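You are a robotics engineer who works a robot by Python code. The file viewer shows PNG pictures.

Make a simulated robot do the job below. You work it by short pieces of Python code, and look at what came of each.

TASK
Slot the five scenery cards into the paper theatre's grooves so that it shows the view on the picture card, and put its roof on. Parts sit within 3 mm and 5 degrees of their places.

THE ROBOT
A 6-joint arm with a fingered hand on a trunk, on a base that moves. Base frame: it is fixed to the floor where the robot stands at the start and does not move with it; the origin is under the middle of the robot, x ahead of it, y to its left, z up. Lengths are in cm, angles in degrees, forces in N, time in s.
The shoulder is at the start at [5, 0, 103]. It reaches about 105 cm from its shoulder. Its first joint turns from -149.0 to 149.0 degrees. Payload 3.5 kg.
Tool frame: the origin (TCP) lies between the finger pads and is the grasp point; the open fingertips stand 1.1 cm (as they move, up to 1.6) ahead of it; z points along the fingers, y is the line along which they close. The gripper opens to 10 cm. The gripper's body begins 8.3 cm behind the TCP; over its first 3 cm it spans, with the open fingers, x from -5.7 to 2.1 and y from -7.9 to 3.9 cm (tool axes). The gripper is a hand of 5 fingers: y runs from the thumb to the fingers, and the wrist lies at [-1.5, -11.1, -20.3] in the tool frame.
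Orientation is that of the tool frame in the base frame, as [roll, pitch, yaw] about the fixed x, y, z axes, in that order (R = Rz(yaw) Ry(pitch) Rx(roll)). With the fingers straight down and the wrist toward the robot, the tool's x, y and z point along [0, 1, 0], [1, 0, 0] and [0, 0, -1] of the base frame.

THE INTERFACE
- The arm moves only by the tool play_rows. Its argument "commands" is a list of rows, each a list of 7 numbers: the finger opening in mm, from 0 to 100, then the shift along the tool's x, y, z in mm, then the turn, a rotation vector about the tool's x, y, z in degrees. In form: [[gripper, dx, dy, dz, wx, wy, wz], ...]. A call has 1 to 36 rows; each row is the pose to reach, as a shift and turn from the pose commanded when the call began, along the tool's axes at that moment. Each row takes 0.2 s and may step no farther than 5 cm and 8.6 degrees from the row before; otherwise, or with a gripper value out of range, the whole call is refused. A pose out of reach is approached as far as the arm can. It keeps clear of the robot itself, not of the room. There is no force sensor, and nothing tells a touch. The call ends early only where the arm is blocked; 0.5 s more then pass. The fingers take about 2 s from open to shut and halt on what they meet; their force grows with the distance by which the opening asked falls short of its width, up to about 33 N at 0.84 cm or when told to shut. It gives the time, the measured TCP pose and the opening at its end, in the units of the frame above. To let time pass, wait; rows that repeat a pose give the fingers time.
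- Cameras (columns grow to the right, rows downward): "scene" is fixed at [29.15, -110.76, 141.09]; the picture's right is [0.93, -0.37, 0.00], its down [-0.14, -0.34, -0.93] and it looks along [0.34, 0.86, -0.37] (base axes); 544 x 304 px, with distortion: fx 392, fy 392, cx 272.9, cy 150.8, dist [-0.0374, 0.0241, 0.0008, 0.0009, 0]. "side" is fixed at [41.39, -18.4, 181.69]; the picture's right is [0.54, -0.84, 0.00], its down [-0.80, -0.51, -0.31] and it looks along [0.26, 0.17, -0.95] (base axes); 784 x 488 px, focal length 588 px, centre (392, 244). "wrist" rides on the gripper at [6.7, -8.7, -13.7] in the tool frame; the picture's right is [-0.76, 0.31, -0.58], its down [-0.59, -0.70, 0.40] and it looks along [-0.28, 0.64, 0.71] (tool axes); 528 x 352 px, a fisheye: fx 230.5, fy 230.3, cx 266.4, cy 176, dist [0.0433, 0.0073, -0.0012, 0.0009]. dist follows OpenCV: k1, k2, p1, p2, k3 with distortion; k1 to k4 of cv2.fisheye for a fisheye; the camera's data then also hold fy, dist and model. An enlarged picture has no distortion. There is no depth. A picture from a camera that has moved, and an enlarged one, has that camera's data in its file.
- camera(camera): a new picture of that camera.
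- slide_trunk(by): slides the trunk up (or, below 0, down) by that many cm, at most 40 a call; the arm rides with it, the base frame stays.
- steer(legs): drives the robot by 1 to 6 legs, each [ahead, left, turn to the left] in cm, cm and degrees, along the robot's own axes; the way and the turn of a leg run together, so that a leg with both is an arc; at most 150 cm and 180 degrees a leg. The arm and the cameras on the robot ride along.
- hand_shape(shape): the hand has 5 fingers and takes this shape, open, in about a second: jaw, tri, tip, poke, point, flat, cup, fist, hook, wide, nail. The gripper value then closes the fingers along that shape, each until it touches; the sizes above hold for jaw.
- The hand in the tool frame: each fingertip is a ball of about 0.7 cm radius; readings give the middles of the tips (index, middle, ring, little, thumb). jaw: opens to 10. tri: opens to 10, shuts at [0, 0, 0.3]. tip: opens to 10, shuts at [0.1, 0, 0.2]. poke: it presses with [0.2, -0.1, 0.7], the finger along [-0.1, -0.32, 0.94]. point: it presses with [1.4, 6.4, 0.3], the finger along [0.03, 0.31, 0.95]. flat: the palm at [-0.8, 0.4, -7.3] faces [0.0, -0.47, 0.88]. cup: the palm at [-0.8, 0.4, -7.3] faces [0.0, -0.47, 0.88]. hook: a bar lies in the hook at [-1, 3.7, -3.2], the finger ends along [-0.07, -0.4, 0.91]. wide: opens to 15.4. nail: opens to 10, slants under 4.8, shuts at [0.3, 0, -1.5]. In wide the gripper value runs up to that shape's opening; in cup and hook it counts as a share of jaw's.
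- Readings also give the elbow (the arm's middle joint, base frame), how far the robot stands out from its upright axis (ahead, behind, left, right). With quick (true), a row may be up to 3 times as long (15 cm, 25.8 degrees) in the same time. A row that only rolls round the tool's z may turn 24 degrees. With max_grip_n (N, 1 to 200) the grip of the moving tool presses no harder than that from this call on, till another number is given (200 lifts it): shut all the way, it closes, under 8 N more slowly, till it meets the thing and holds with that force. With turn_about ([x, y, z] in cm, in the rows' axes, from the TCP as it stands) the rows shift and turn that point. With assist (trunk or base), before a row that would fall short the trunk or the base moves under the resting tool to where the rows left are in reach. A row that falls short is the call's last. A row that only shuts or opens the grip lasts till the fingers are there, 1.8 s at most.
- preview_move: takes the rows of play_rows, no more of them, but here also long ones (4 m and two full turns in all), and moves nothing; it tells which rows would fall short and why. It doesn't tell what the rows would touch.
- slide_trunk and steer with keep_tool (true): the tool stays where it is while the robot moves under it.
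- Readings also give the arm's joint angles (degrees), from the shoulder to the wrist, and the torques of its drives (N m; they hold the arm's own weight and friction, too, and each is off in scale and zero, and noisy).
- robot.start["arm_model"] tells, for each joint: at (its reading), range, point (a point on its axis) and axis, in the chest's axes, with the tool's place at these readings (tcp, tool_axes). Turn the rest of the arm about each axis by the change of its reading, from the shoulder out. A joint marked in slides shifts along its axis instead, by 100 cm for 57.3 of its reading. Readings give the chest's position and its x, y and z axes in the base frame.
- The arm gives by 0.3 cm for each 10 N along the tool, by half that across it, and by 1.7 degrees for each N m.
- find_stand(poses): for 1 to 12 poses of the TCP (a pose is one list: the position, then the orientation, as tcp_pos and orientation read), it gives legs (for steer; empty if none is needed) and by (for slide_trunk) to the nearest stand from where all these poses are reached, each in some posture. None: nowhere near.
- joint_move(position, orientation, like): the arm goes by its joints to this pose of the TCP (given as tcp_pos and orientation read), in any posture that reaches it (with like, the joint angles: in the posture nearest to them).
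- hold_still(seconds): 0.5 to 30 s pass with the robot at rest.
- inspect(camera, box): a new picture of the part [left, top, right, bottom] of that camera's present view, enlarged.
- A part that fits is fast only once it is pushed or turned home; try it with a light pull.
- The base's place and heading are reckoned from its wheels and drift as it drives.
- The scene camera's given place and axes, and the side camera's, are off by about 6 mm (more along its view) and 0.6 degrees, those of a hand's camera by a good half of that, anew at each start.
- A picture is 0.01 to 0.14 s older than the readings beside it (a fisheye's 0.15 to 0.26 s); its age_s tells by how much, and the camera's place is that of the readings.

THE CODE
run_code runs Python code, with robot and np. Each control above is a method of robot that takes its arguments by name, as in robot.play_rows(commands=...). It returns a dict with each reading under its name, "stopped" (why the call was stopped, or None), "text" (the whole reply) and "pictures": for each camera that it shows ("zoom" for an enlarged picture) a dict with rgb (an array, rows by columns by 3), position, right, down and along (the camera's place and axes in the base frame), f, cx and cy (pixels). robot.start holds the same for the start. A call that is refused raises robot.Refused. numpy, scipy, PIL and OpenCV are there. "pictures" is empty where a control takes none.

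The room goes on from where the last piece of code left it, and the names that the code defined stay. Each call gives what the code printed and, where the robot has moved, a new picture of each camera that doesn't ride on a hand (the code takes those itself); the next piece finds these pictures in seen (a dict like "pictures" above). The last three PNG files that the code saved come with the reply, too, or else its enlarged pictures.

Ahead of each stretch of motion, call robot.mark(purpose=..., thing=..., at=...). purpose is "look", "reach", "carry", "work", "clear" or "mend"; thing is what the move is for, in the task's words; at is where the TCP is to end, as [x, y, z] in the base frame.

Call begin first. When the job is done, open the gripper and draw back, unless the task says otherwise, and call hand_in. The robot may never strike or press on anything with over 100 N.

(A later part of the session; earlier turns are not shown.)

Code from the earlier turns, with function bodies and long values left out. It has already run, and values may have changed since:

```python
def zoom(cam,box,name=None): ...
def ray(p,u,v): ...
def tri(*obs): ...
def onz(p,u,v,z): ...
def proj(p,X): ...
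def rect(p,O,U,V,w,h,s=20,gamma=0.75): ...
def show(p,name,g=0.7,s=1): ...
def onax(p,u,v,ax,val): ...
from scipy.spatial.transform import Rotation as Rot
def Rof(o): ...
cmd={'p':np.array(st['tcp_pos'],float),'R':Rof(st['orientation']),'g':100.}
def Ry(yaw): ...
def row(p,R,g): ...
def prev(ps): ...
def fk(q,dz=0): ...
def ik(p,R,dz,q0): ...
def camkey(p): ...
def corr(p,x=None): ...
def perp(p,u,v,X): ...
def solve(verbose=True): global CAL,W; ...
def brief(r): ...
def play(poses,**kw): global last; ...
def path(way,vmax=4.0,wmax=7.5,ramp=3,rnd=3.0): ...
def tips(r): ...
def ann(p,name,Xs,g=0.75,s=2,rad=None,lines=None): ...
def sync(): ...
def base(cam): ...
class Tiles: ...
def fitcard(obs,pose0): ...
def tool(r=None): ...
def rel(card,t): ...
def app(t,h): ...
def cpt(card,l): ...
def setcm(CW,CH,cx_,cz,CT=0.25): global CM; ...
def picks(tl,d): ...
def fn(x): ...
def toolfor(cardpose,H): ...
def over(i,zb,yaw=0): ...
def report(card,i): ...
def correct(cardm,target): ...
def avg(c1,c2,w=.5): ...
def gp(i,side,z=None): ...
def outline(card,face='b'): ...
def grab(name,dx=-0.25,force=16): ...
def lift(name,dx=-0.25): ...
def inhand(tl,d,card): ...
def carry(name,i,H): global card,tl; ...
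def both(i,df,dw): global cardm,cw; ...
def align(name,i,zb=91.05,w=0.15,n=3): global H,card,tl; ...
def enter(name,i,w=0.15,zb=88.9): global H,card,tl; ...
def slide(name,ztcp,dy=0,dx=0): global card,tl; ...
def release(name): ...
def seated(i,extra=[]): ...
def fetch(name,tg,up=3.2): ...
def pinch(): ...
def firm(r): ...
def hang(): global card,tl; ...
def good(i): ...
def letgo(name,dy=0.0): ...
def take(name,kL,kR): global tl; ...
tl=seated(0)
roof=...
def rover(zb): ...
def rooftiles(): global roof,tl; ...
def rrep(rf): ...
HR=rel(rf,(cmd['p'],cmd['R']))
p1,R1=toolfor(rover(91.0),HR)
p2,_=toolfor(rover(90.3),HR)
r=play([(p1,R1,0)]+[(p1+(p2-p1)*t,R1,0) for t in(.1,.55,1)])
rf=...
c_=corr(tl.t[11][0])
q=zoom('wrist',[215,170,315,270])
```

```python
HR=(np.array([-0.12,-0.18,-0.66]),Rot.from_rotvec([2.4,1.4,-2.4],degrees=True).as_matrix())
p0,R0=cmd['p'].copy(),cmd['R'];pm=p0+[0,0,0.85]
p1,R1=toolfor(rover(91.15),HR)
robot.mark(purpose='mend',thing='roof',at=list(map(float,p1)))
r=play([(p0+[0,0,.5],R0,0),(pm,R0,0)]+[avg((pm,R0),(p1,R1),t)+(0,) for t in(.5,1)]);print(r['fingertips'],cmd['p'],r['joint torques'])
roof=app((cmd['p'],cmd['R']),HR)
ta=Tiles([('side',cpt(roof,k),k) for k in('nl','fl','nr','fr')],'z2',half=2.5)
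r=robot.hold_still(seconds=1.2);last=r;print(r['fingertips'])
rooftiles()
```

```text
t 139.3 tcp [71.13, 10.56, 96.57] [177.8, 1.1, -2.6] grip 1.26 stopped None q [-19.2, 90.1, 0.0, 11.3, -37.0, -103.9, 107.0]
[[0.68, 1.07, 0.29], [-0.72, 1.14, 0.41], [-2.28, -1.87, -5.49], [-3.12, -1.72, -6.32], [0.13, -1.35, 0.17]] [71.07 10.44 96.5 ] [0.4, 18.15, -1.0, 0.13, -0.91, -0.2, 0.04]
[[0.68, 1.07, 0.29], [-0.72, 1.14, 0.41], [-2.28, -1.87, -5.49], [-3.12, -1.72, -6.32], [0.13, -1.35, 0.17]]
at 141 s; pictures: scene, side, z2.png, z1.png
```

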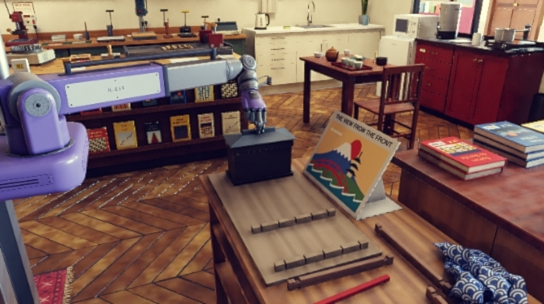

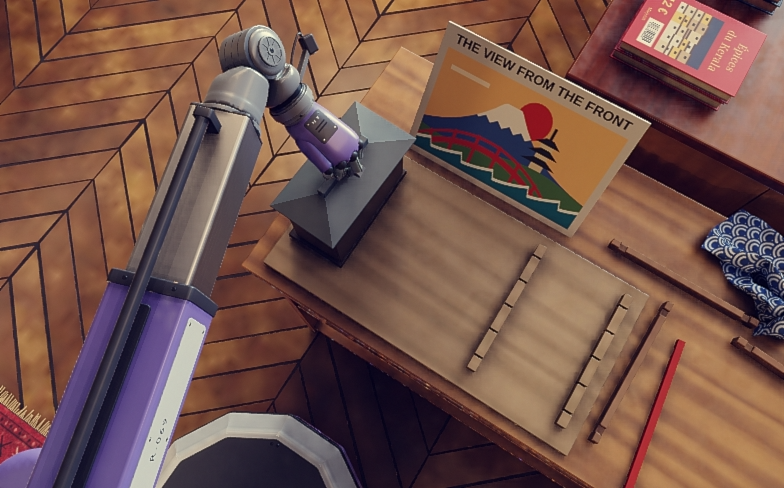

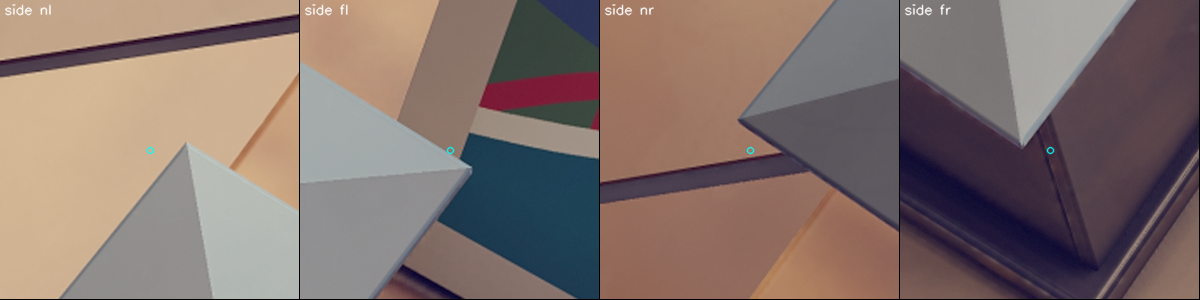

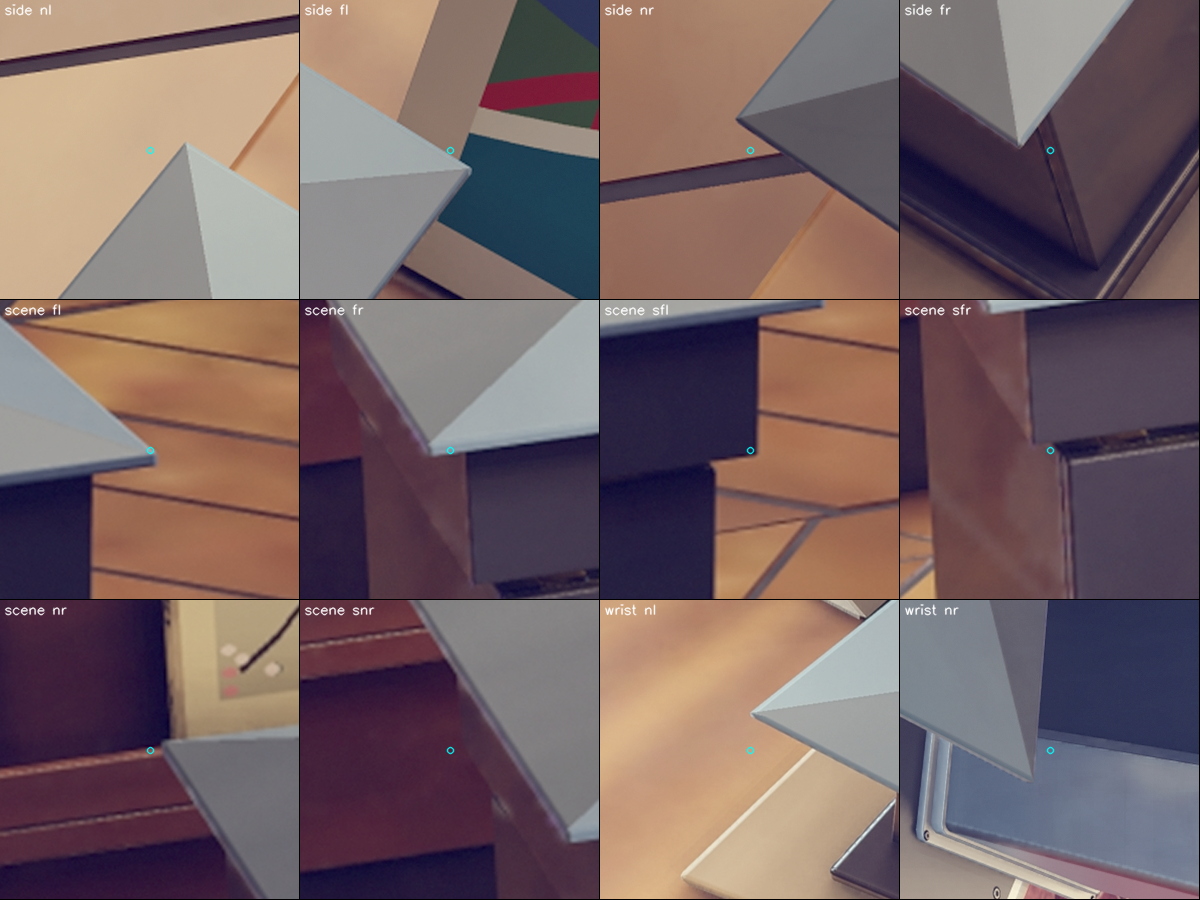

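```python
rf=fitcard(picks(tl,[('nl',186,144),('fl',471,169),('nr',736,119),('fr',1019,144),('fl',155,456),('fr',429,450),('sfl',756,453),('sfr',1034,442),('nr',162,745)]),roof);rrep(rf)
HR=rel(rf,(cmd['p'],cmd['R']));print([cpt(rf,k) for k in('snl','sfl','snr','sfr')])
p0,R0=cmd['p'].copy(),cmd['R']
p1,R1=toolfor(rover(91.0),HR)
robot.mark(purpose='mend',thing='roof',at=list(map(float,p1)))
r=play([avg((p0,R0),(p1,R1),t)+(0,) for t in(.35,.75,1)]);print(r['fingertips'],cmd['p'],r['joint torques'])
rooftiles()
```

```text
res [0.01 0.04 0.05 0.03 0.07 0.06 0.03 0.07 0.06]
skirt centre [71.09 10.67 91.15] err [0.12 0.02] rot [ 0.01 -0.61 -2.56]
in hand [-0.07 -0.2  -0.66] [2.46 1.96 0.18]
[array([82.16, 15.66, 91.27]), array([81.65,  4.67, 91.26]), array([60.53, 16.67, 91.04]), array([60.02,  5.68, 91.03])]
t 141.5 tcp [71.17, 10.39, 96.38] [177.9, 1.7, 0.1] grip 1.23 stopped None q [-19.3, 90.0, 0.0, 11.1, -37.4, -102.7, 104.6]
[[0.68, 1.07, 0.29], [-0.74, 1.1, 0.38], [-2.28, -1.87, -5.49], [-3.12, -1.72, -6.32], [0.13, -1.35, 0.17]] [71.01 10.42 96.34] [1.14, 18.38, -1.74, -0.36, -0.88, -0.05, 0.01]
at 142 s; pictures: scene, side, z1.png
```

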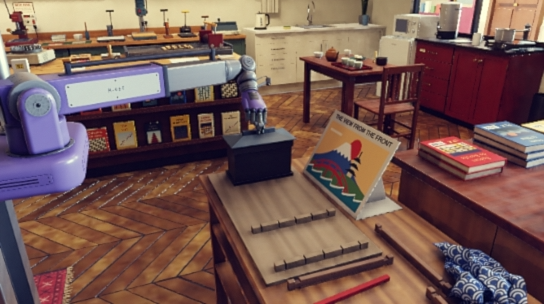

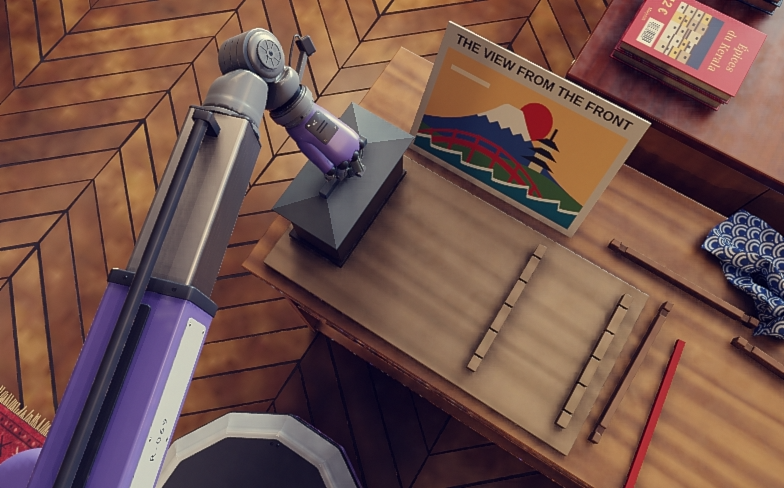

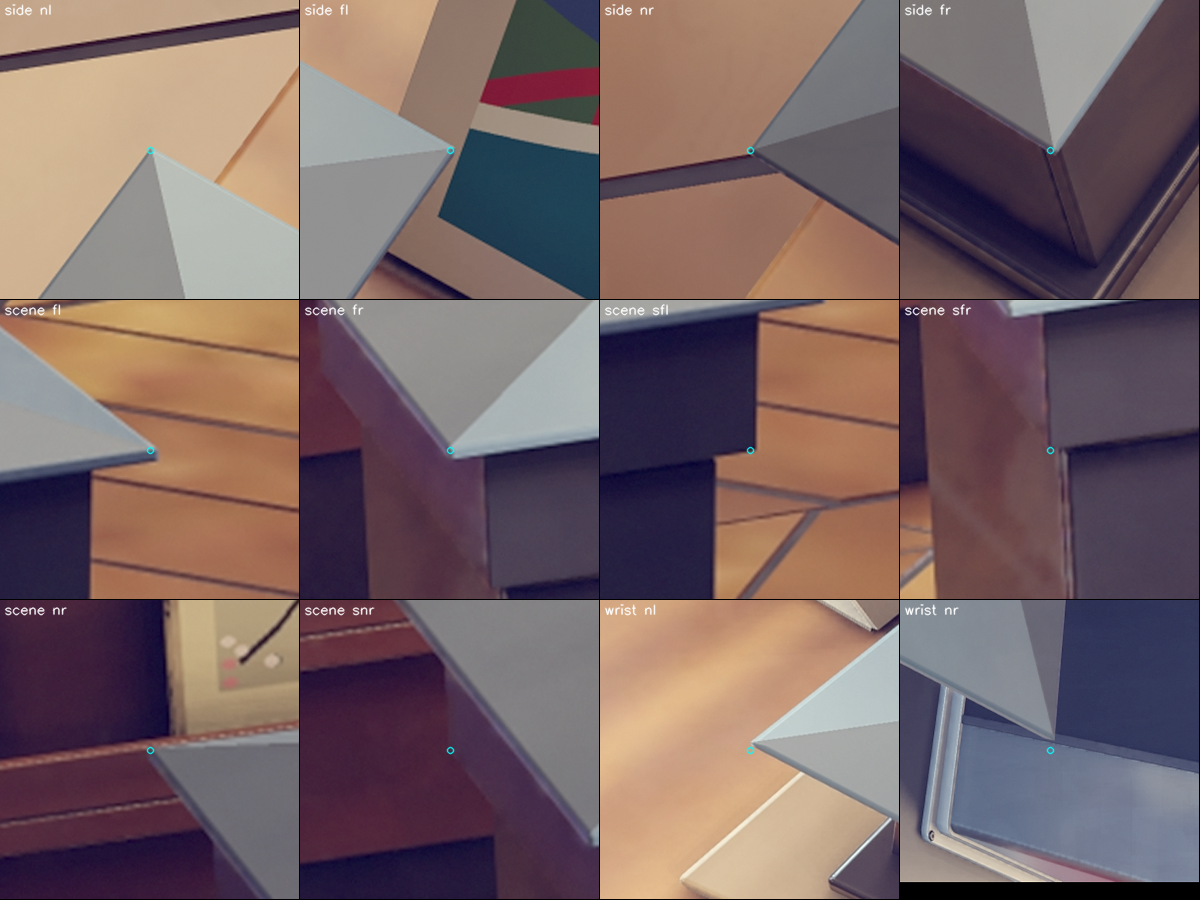

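```python
p0=cmd['p'].copy();R=cmd['R'];d=np.array([-0.04,0.02,0])
robot.mark(purpose='carry',thing='roof',at=list(map(float,p0+d+[0,0,-0.9])))
r=play([(p0+d+[0,0,-z],R,0) for z in(.25,.6,.9)]);print(r['fingertips'],cmd['p'],r['joint torques'])
rooftiles()
```

```text
t 142.5 tcp [71.06, 10.55, 96.01] [177.7, 2.0, -0.1] grip 1.08 stopped None q [-19.3, 89.6, 0.0, 11.2, -37.3, -102.7, 104.8]
[[0.68, 1.07, 0.29], [-0.9, 1.12, 0.33], [-2.28, -1.87, -5.49], [-3.12, -1.72, -6.32], [0.13, -1.35, 0.17]] [70.97 10.44 95.44] [1.14, 9.33, -1.38, -0.24, 0.89, 0.02, -0.14]
at 143 s; pictures: scene, side, z1.png
```

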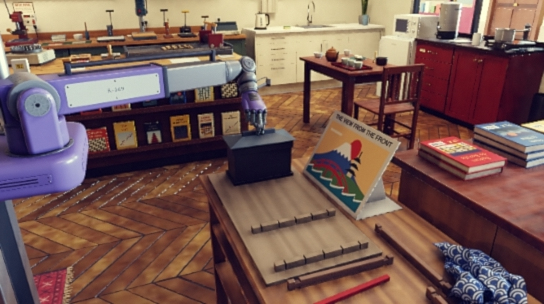

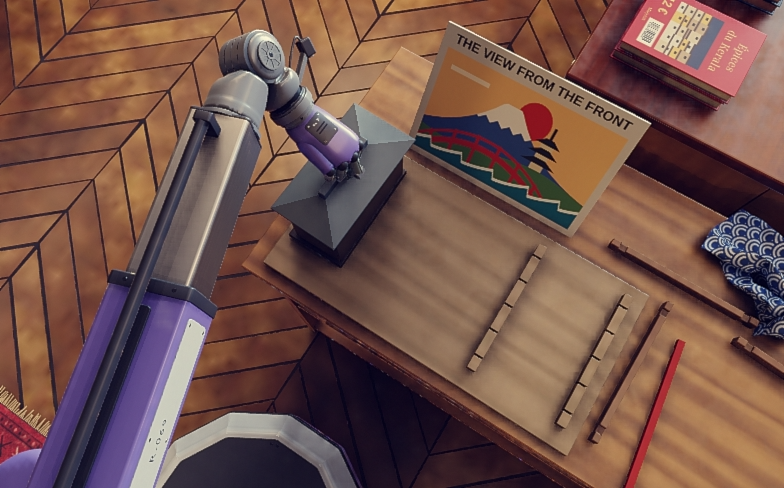

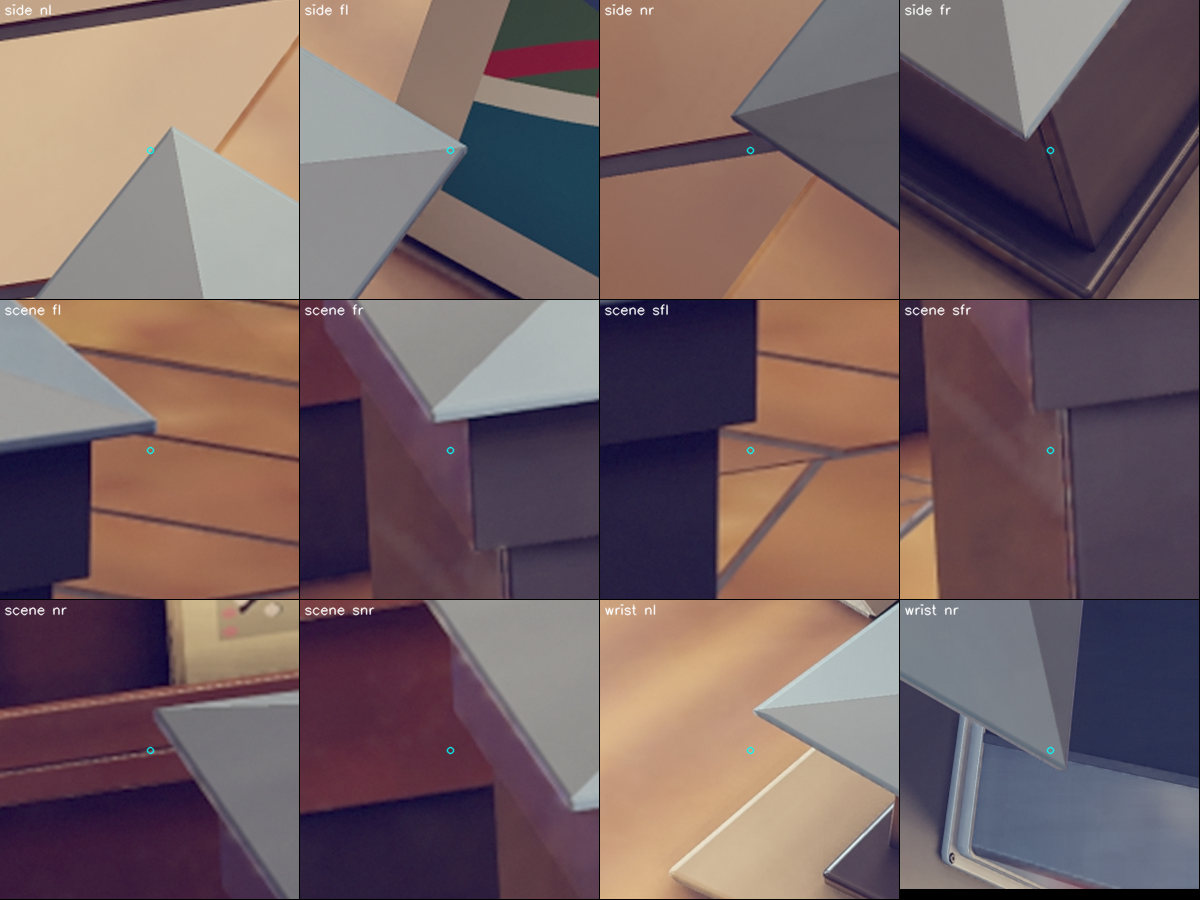

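```python
rf=fitcard(picks(tl,[('nl',172,128),('fl',467,147),('nr',732,115),('fr',1026,137),('fl',155,422),('fr',433,416),('sfl',755,420),('sfr',1036,410),('nr',154,710)]),roof);rrep(rf)
rel(rf,(cmd['p'],cmd['R']));print([cpt(rf,k) for k in('snl','sfl','snr','sfr')])
q=zoom('scene',[215,125,265,160]);show(q,'z1',g=0.45,s=2)
q=zoom('side',[300,205,390,275]);show(q,'z2',g=0.45,s=1.5)
```

```text
res [0.02 0.05 0.05 0.02 0.06 0.05 0.04 0.06 0.06]
skirt centre [70.99 10.67 90.72] err [0.02 0.02] rot [ 0.17 -0.31 -1.75]
in hand [-0.06 -0.15 -1.28] [2.65 2.23 1.93]
[array([81.99, 15.82, 90.8 ]), array([81.64,  4.82, 90.76]), array([60.34, 16.51, 90.68]), array([59.99,  5.52, 90.65])]
at 143 s; pictures: z1.png, z2.png
```

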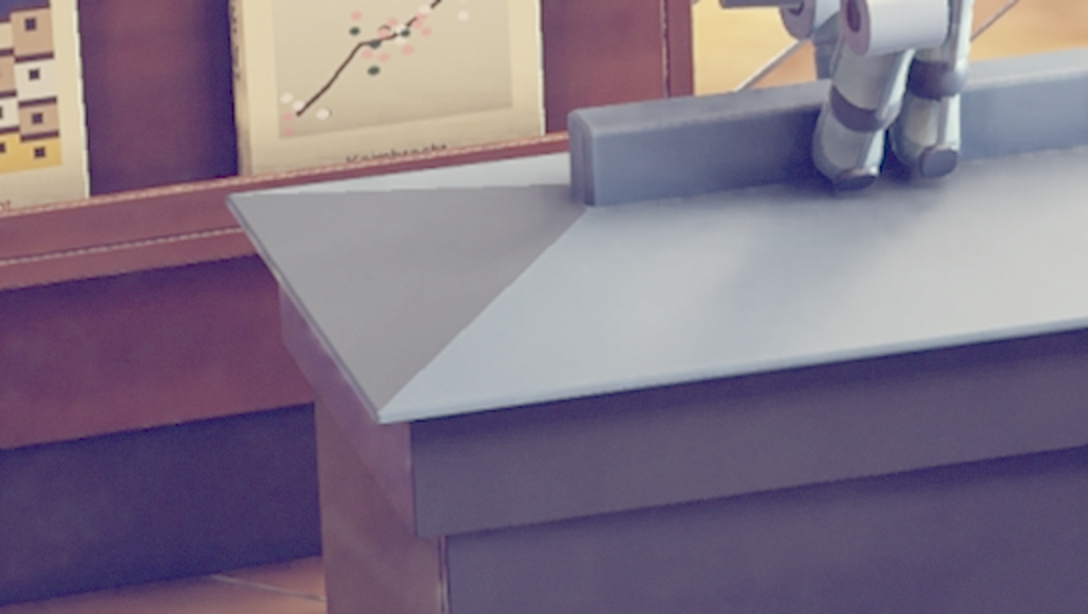

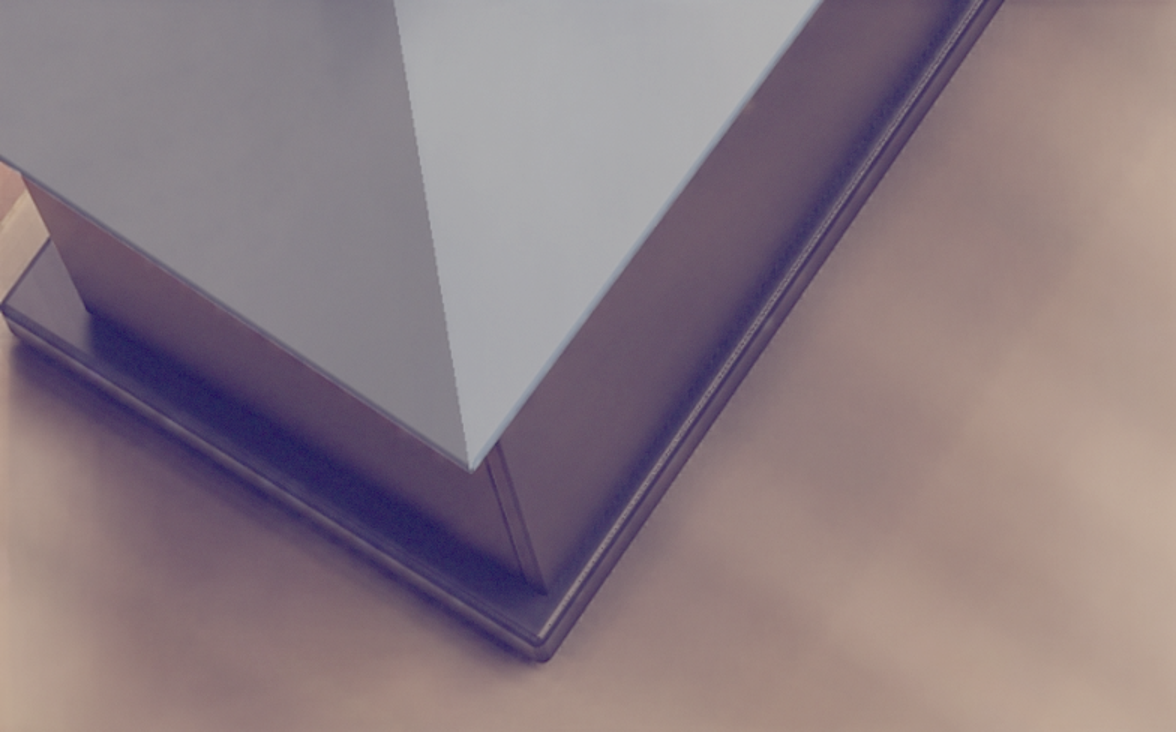

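```python
TC=np.array([70.97,10.55])
HR=(np.array([-0.05,-0.17,-0.68]),Rot.from_rotvec([2.5,2.0,1.6],degrees=True).as_matrix())
p0,R0=cmd['p'].copy(),cmd['R'];pm=p0+[0,0,0.85]
p1,R1=toolfor(rover(90.92),HR)
robot.mark(purpose='mend',thing='roof',at=list(map(float,p1)))
r=play([(p0+[0,0,.5],R0,0),(pm,R0,0)]+[avg((pm,R0),(p1,R1),t)+(0,) for t in(.5,1,1)]);print(r['fingertips'],cmd['p'],r['joint torques'])
rooftiles()
```

```text
t 143.8 tcp [71.12, 10.59, 96.33] [177.8, 2.3, 1.2] grip 1.05 stopped None q [-19.3, 89.9, 0.0, 11.0, -37.5, -102.3, 103.4]
[[0.68, 1.07, 0.29], [-0.98, 1.04, 0.41], [-2.28, -1.87, -5.49], [-3.12, -1.72, -6.32], [-0.01, -1.28, 0.19]] [71.   10.35 96.25] [0.98, 17.1, -1.95, -0.3, -0.94, -0.16, 0.03]
at 144 s; pictures: scene, side, z1.png
```

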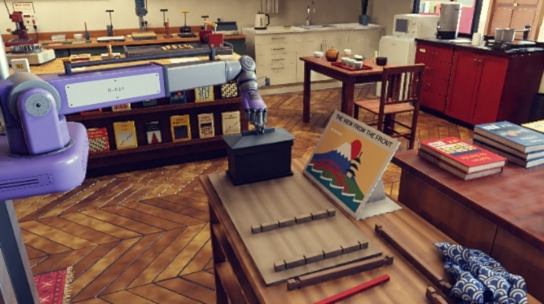

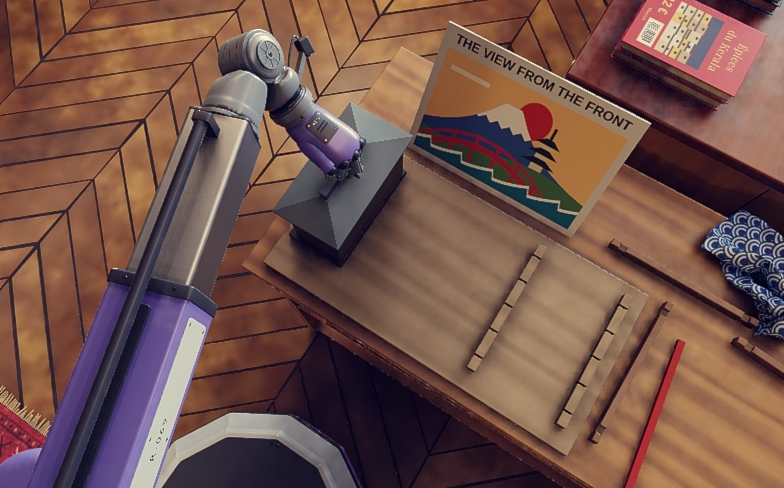

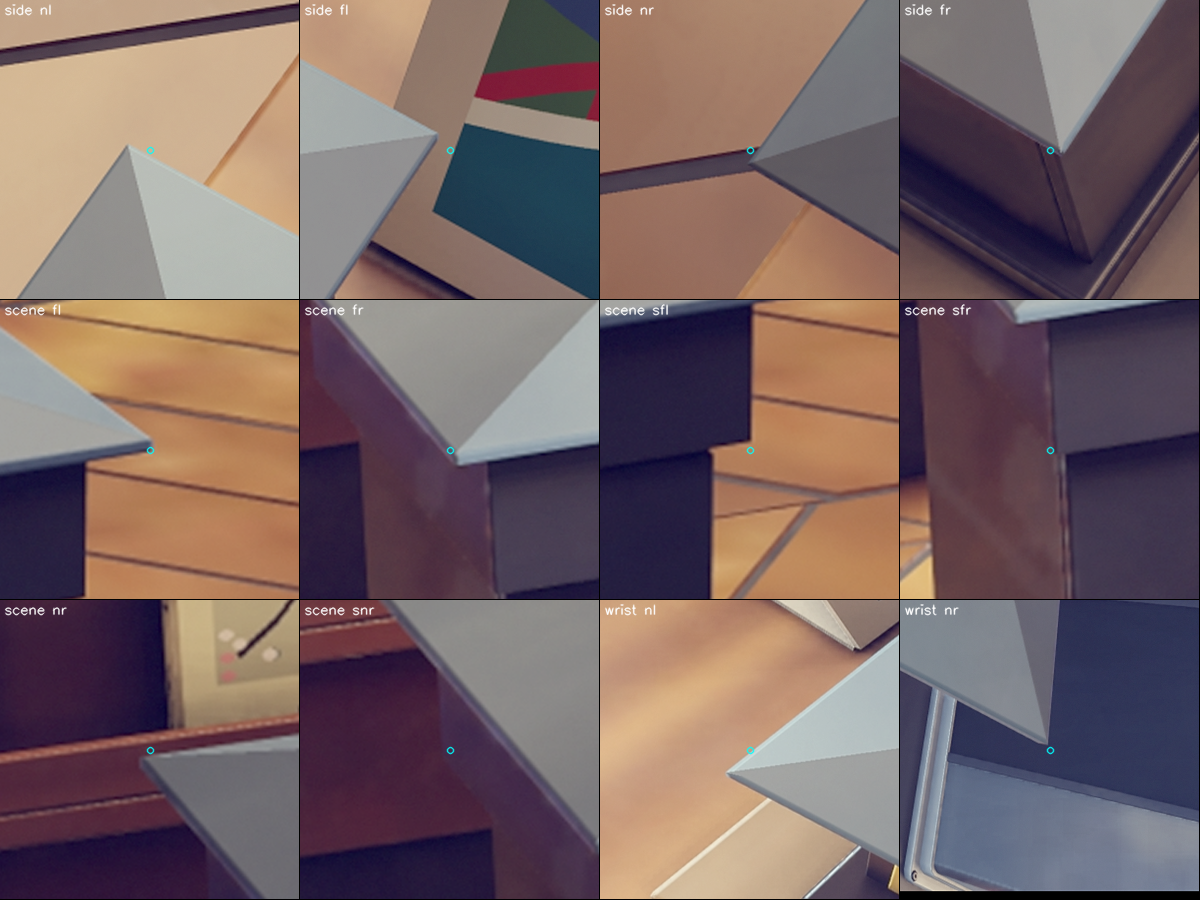

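```python
rf=fitcard(picks(tl,[('nl',128,146),('fl',437,133),('nr',750,161),('fr',1062,151),('fl',151,443),('fr',456,460),('sfl',750,440),('sfr',1054,455),('nr',140,760)]),roof);rrep(rf)
HR=rel(rf,(cmd['p'],cmd['R']));print([cpt(rf,k) for k in('snl','sfl','snr','sfr')])
p0,R0=cmd['p'].copy(),cmd['R']
p1,R1=toolfor(rover(90.9),HR);p2,_=toolfor(rover(90.6),HR)
robot.mark(purpose='mend',thing='roof',at=list(map(float,p2)))
r=play([(p1,R1,0),(p1,R1,0),((p1+p2)/2,R1,0),(p2,R1,0)]);print(r['fingertips'],cmd['p'],r['joint torques'])
rooftiles()
```

```text
res [0.01 0.05 0.04 0.04 0.07 0.05 0.04 0.07 0.07]
skirt centre [70.97 10.66 90.88] err [-0.    0.11] rot [ 0.12 -0.37  1.09]
in hand [-0.09 -0.27 -0.65] [2.59 2.4  0.52]
[array([81.7 , 16.35, 90.97]), array([81.89,  5.35, 90.94]), array([60.04, 15.98, 90.82]), array([60.23,  4.98, 90.8 ])]
t 145.0 tcp [71.02, 10.4, 96.02] [177.6, 2.2, 0.5] grip 1.05 stopped None q [-19.2, 89.7, 0.0, 11.1, -37.4, -102.6, 104.0]
[[0.68, 1.07, 0.29], [-0.98, 1.04, 0.41], [-2.28, -1.87, -5.49], [-3.12, -1.72, -6.32], [-0.01, -1.28, 0.19]] [71.04 10.25 95.96] [1.22, 17.09, -1.56, -0.65, -0.97, -0.13, -0.05]
at 145 s; pictures: scene, side, z1.png
```

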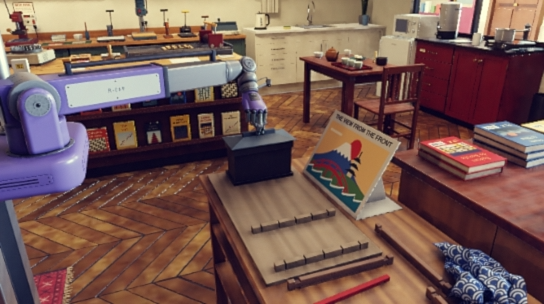

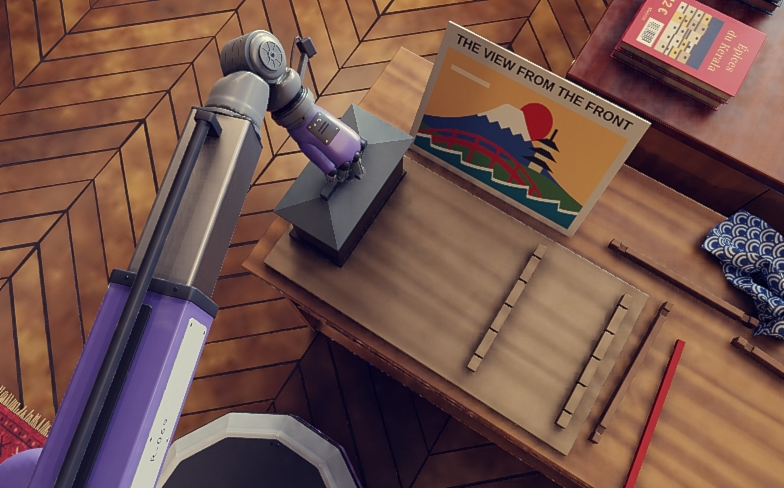

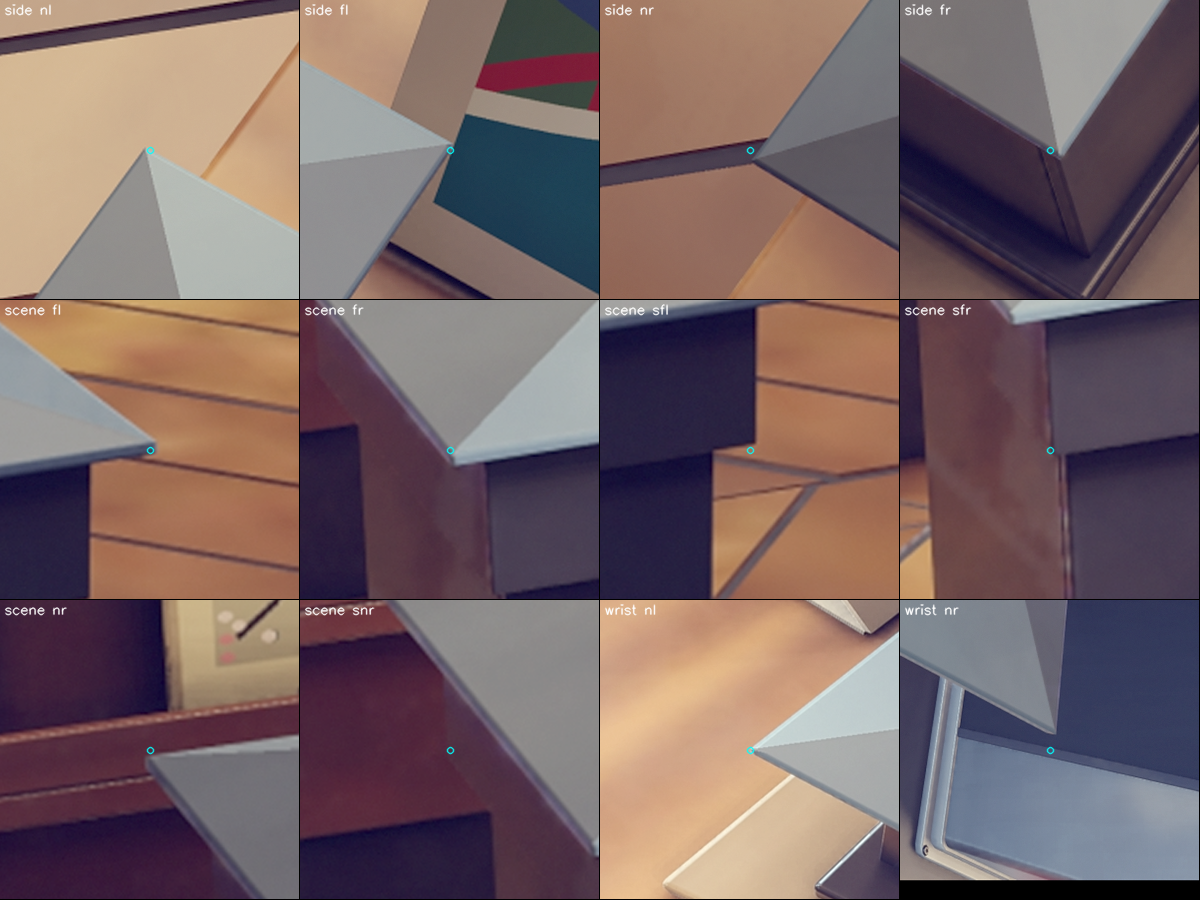

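```python
rf=fitcard(picks(tl,[('nl',146,149),('fl',452,145),('nr',754,159),('fr',1061,153),('fl',155,444),('fr',454,460),('sfl',755,443),('sfr',1052,456),('nr',146,759)]),roof);rrep(rf);print([cpt(rf,k) for k in('snl','sfl','snr','sfr')])
p0=cmd['p'].copy();R=cmd['R']
robot.mark(purpose='carry',thing='roof',at=list(map(float,p0+[0,0,-0.4])))
r=play([(p0+[0,0,-z],R,0) for z in(.2,.4)]);print(r['fingertips'],cmd['p'],r['joint torques'])
rooftiles()
```

```text
res [0.01 0.03 0.03 0.05 0.06 0.03 0.04 0.07 0.06]
skirt centre [70.98 10.48 90.61] err [ 0.01 -0.07] rot [ 0.05 -0.5   0.4 ]
[array([81.78, 16.04, 90.71]), array([81.84,  5.04, 90.7 ]), array([60.12, 15.93, 90.52]), array([60.18,  4.93, 90.51])]
t 145.7 tcp [71.14, 10.38, 95.54] [177.6, 2.2, 0.5] grip 1.05 stopped None q [-19.1, 89.3, 0.0, 11.1, -37.4, -102.2, 104.2]
[[0.68, 1.07, 0.29], [-0.98, 1.04, 0.41], [-2.28, -1.87, -5.49], [-3.12, -1.72, -6.32], [-0.01, -1.28, 0.19]] [71.04 10.25 95.56] [1.22, 17.61, -1.68, -1.22, -0.97, -0.22, -0.07]
at 146 s; pictures: scene, side, z1.png
```

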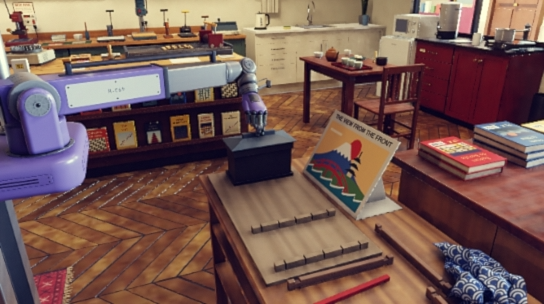

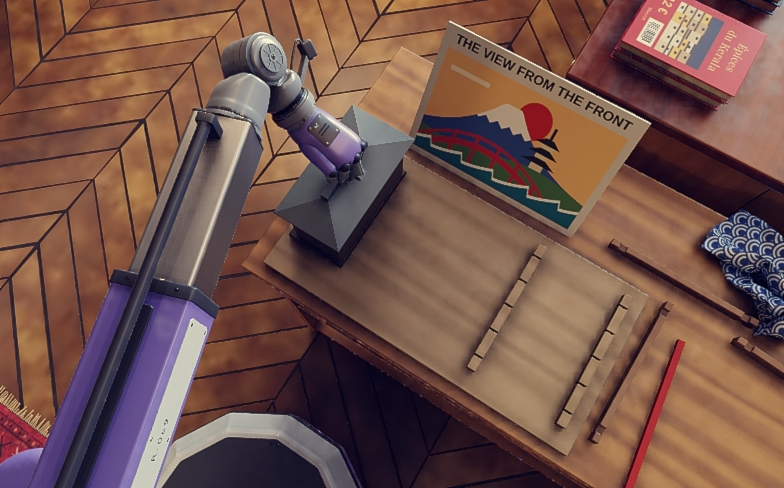

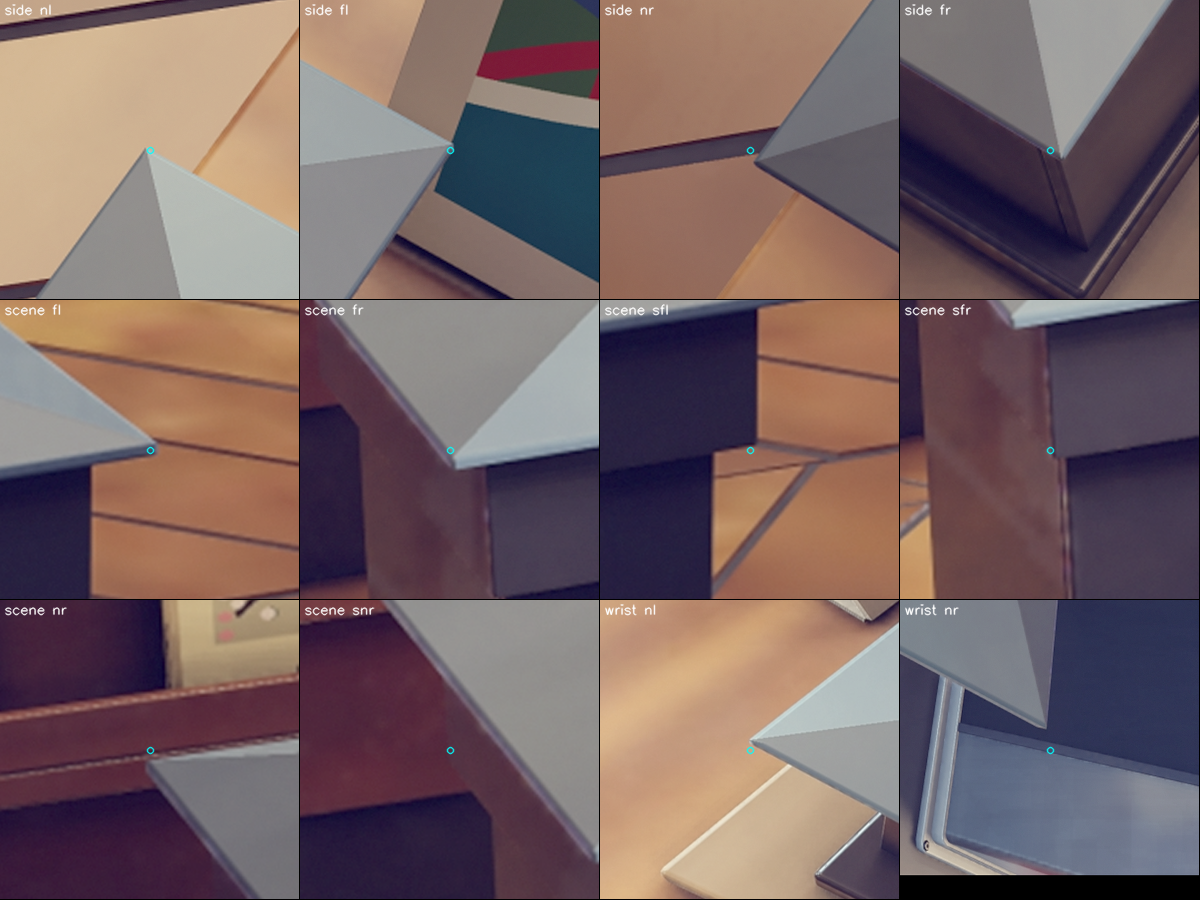

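```python
p0=cmd['p'].copy();R=cmd['R']
robot.mark(purpose='carry',thing='roof',at=list(map(float,p0+[0,0.1,-0.9])))
r=play([(p0+[0,.05,-.3],R,0),(p0+[0,.1,-.6],R,0)]);print(cmd['p'],r['joint torques'])
for k in range(3):
    if r['joint torques'][1]<14.5: break
    r=play([(cmd['p']+[0,0,-.3],R,0)]);print(cmd['p'],r['joint torques'])
rooftiles()
```

```text
t 146.5 tcp [71.11, 10.34, 95.45] [177.7, 2.3, 0.4] grip 1.05 stopped None q [-19.2, 89.0, 0.0, 11.2, -37.4, -102.1, 104.5]
[71.04 10.35 94.96] [0.85, 13.05, -1.4, -1.75, -0.02, 0.01, -0.11]
at 147 s; pictures: scene, side, z1.png
```

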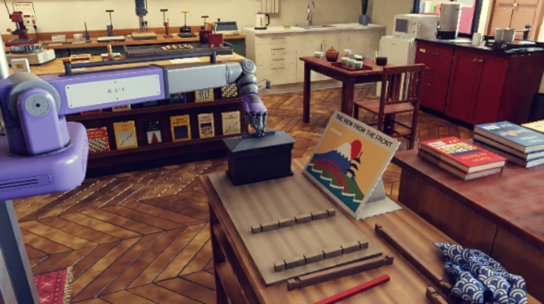

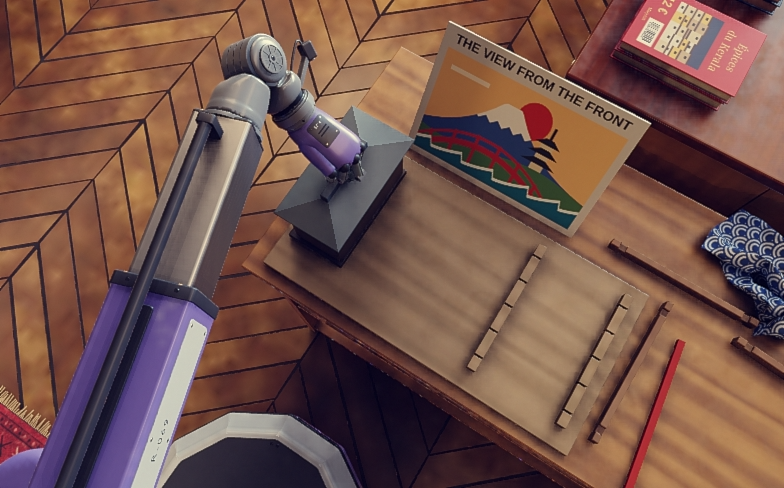

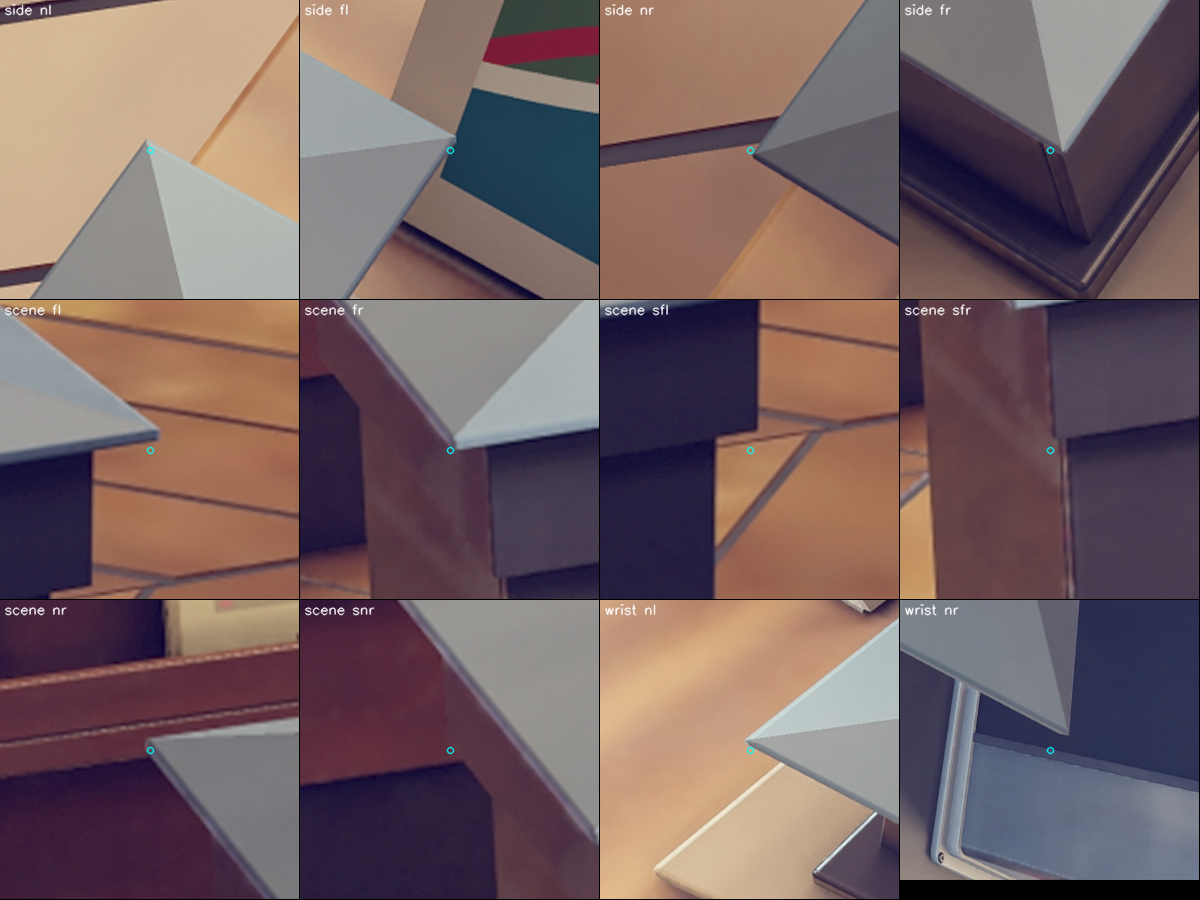

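```python
rf=fitcard(picks(tl,[('nl',146,141),('fl',456,137),('nr',754,155),('fr',1063,150),('fl',158,431),('fr',456,445),('sfl',757,429),('sfr',1056,438),('nr',146,741)]),roof);rrep(rf);print([cpt(rf,k) for k in('snl','sfl','snr','sfr')])
```

```text
res [0.02 0.04 0.04 0.02 0.06 0.05 0.04 0.06 0.06]
skirt centre [70.99 10.53 89.91] err [ 0.02 -0.02] rot [ 0.19 -0.34  0.54]
[array([81.77, 16.11, 89.99]), array([81.86,  5.11, 89.96]), array([60.11, 15.95, 89.87]), array([60.2 ,  4.95, 89.83])]
at 147 s; pictures: none, as the robot has not moved
```

```python
p0=cmd['p'].copy();R=cmd['R'];R2=Rot.from_rotvec([0,0,-0.5],degrees=True).as_matrix()@R
p2=np.array([p0[0]-0.02,p0[1]+0.06,95.18])
robot.mark(purpose='carry',thing='roof',at=list(map(float,p2)))
r=play([(np.array([p0[0],p0[1],95.35]),R,0),(np.array([p2[0],p2[1],95.35]),R2,0),(p2,R2,0)]);print(cmd['p'],r['joint torques'])
rooftiles()
```

```text
t 147.4 tcp [71.07, 10.42, 95.26] [177.4, 2.3, -0.1] grip 1.05 stopped None q [-19.3, 89.0, 0.0, 11.2, -37.4, -102.5, 104.9]
[71.02 10.41 95.18] [1.76, 16.18, -1.0, -2.04, -0.85, -0.26, -0.06]
at 147 s; pictures: scene, side, z1.png
```

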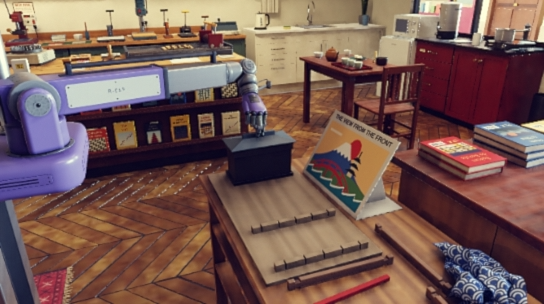

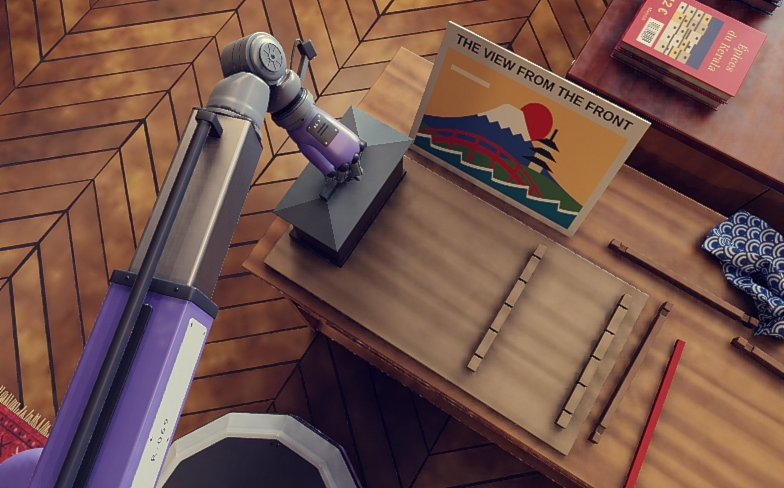

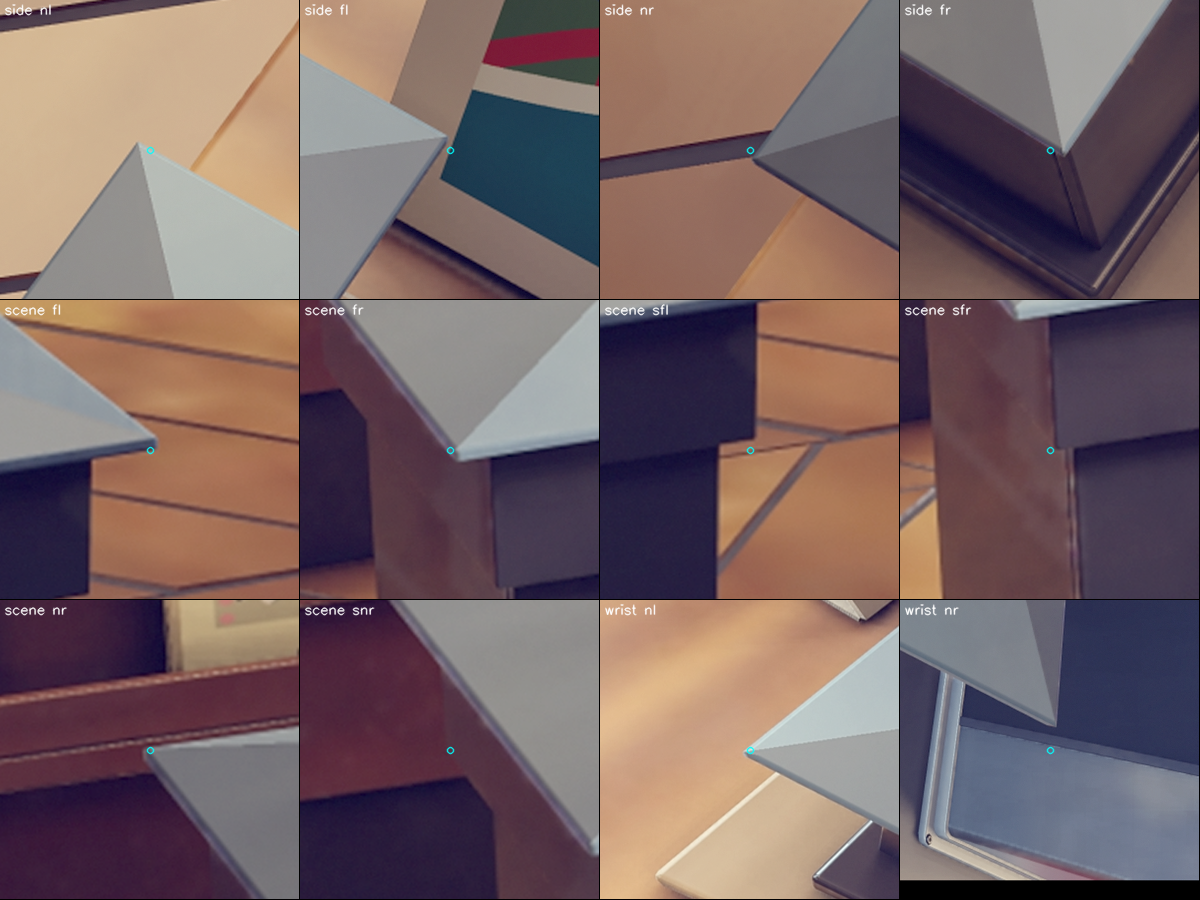

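```python
rf=fitcard(picks(tl,[('nl',138,142),('fl',447,137),('nr',752,158),('fr',1063,151),('fl',156,440),('fr',458,456),('sfl',755,438),('sfr',1058,449),('nr',144,753)]),roof);rrep(rf)
p0=cmd['p'].copy();R=cmd['R'];pe=np.array([63.0,34.0,103.0])
robot.mark(purpose='clear',thing='roof',at=list(map(float,pe)))
r=play([(p0,R,16),(p0+[0,0,.1],R,26)]);print(r['fingertips'])
ps=path([(p0+[0,0,6.0],R,40),(pe,Ry(22),70)],vmax=3.5,wmax=7,ramp=4,rnd=3)
t=robot.preview_move(commands=[row(*p) for p in ps])['text'];print(t)
if 'every row is in reach' in t:
    r=play(ps)
    tl=Tiles([('side',cpt(rf,k),k) for k in('nl','fl','nr','fr')]+[('scene',cpt(rf,k),k) for k in('fl','fr','sfl','sfr')],'z1',half=2.5)
    w1=base('wrist');show(w1,'z2',g=0.8,s=2)
```

```text
res [0.02 0.03 0.05 0.02 0.07 0.04 0.04 0.06 0.08]
skirt centre [70.99 10.72 89.9 ] err [0.02 0.17] rot [ 0.3  -0.37  0.3 ]
t 149.1 tcp [71.11, 10.44, 95.27] [177.4, 2.3, 0.0] grip 2.44 stopped None q [-19.3, 89.0, 0.0, 11.3, -37.3, -102.5, 104.9]
[[0.85, 2.03, 0.38], [-0.79, 2.04, 0.42], [-2.27, -1.63, -4.13], [-3.3, -1.53, -4.9], [0.06, -2.11, 0.33]]
every row is in reach
fingertips at the last pose, as now bent (base frame): [[64.6, 32.5, 102.8], [63.1, 31.9, 102.8], [60.3, 34.8, 107.4], [59.4, 34.3, 108.1], [62.3, 36.0, 102.9]]
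t 152.1 tcp [63.1, 34.0, 103.19] [-180.0, -0.1, 22.1] grip 6.97 stopped None q [-40.6, 95.9, 0.0, 11.0, -36.7, -105.1, 101.9]
at 152 s; pictures: scene, side, z1.png, z2.png
```

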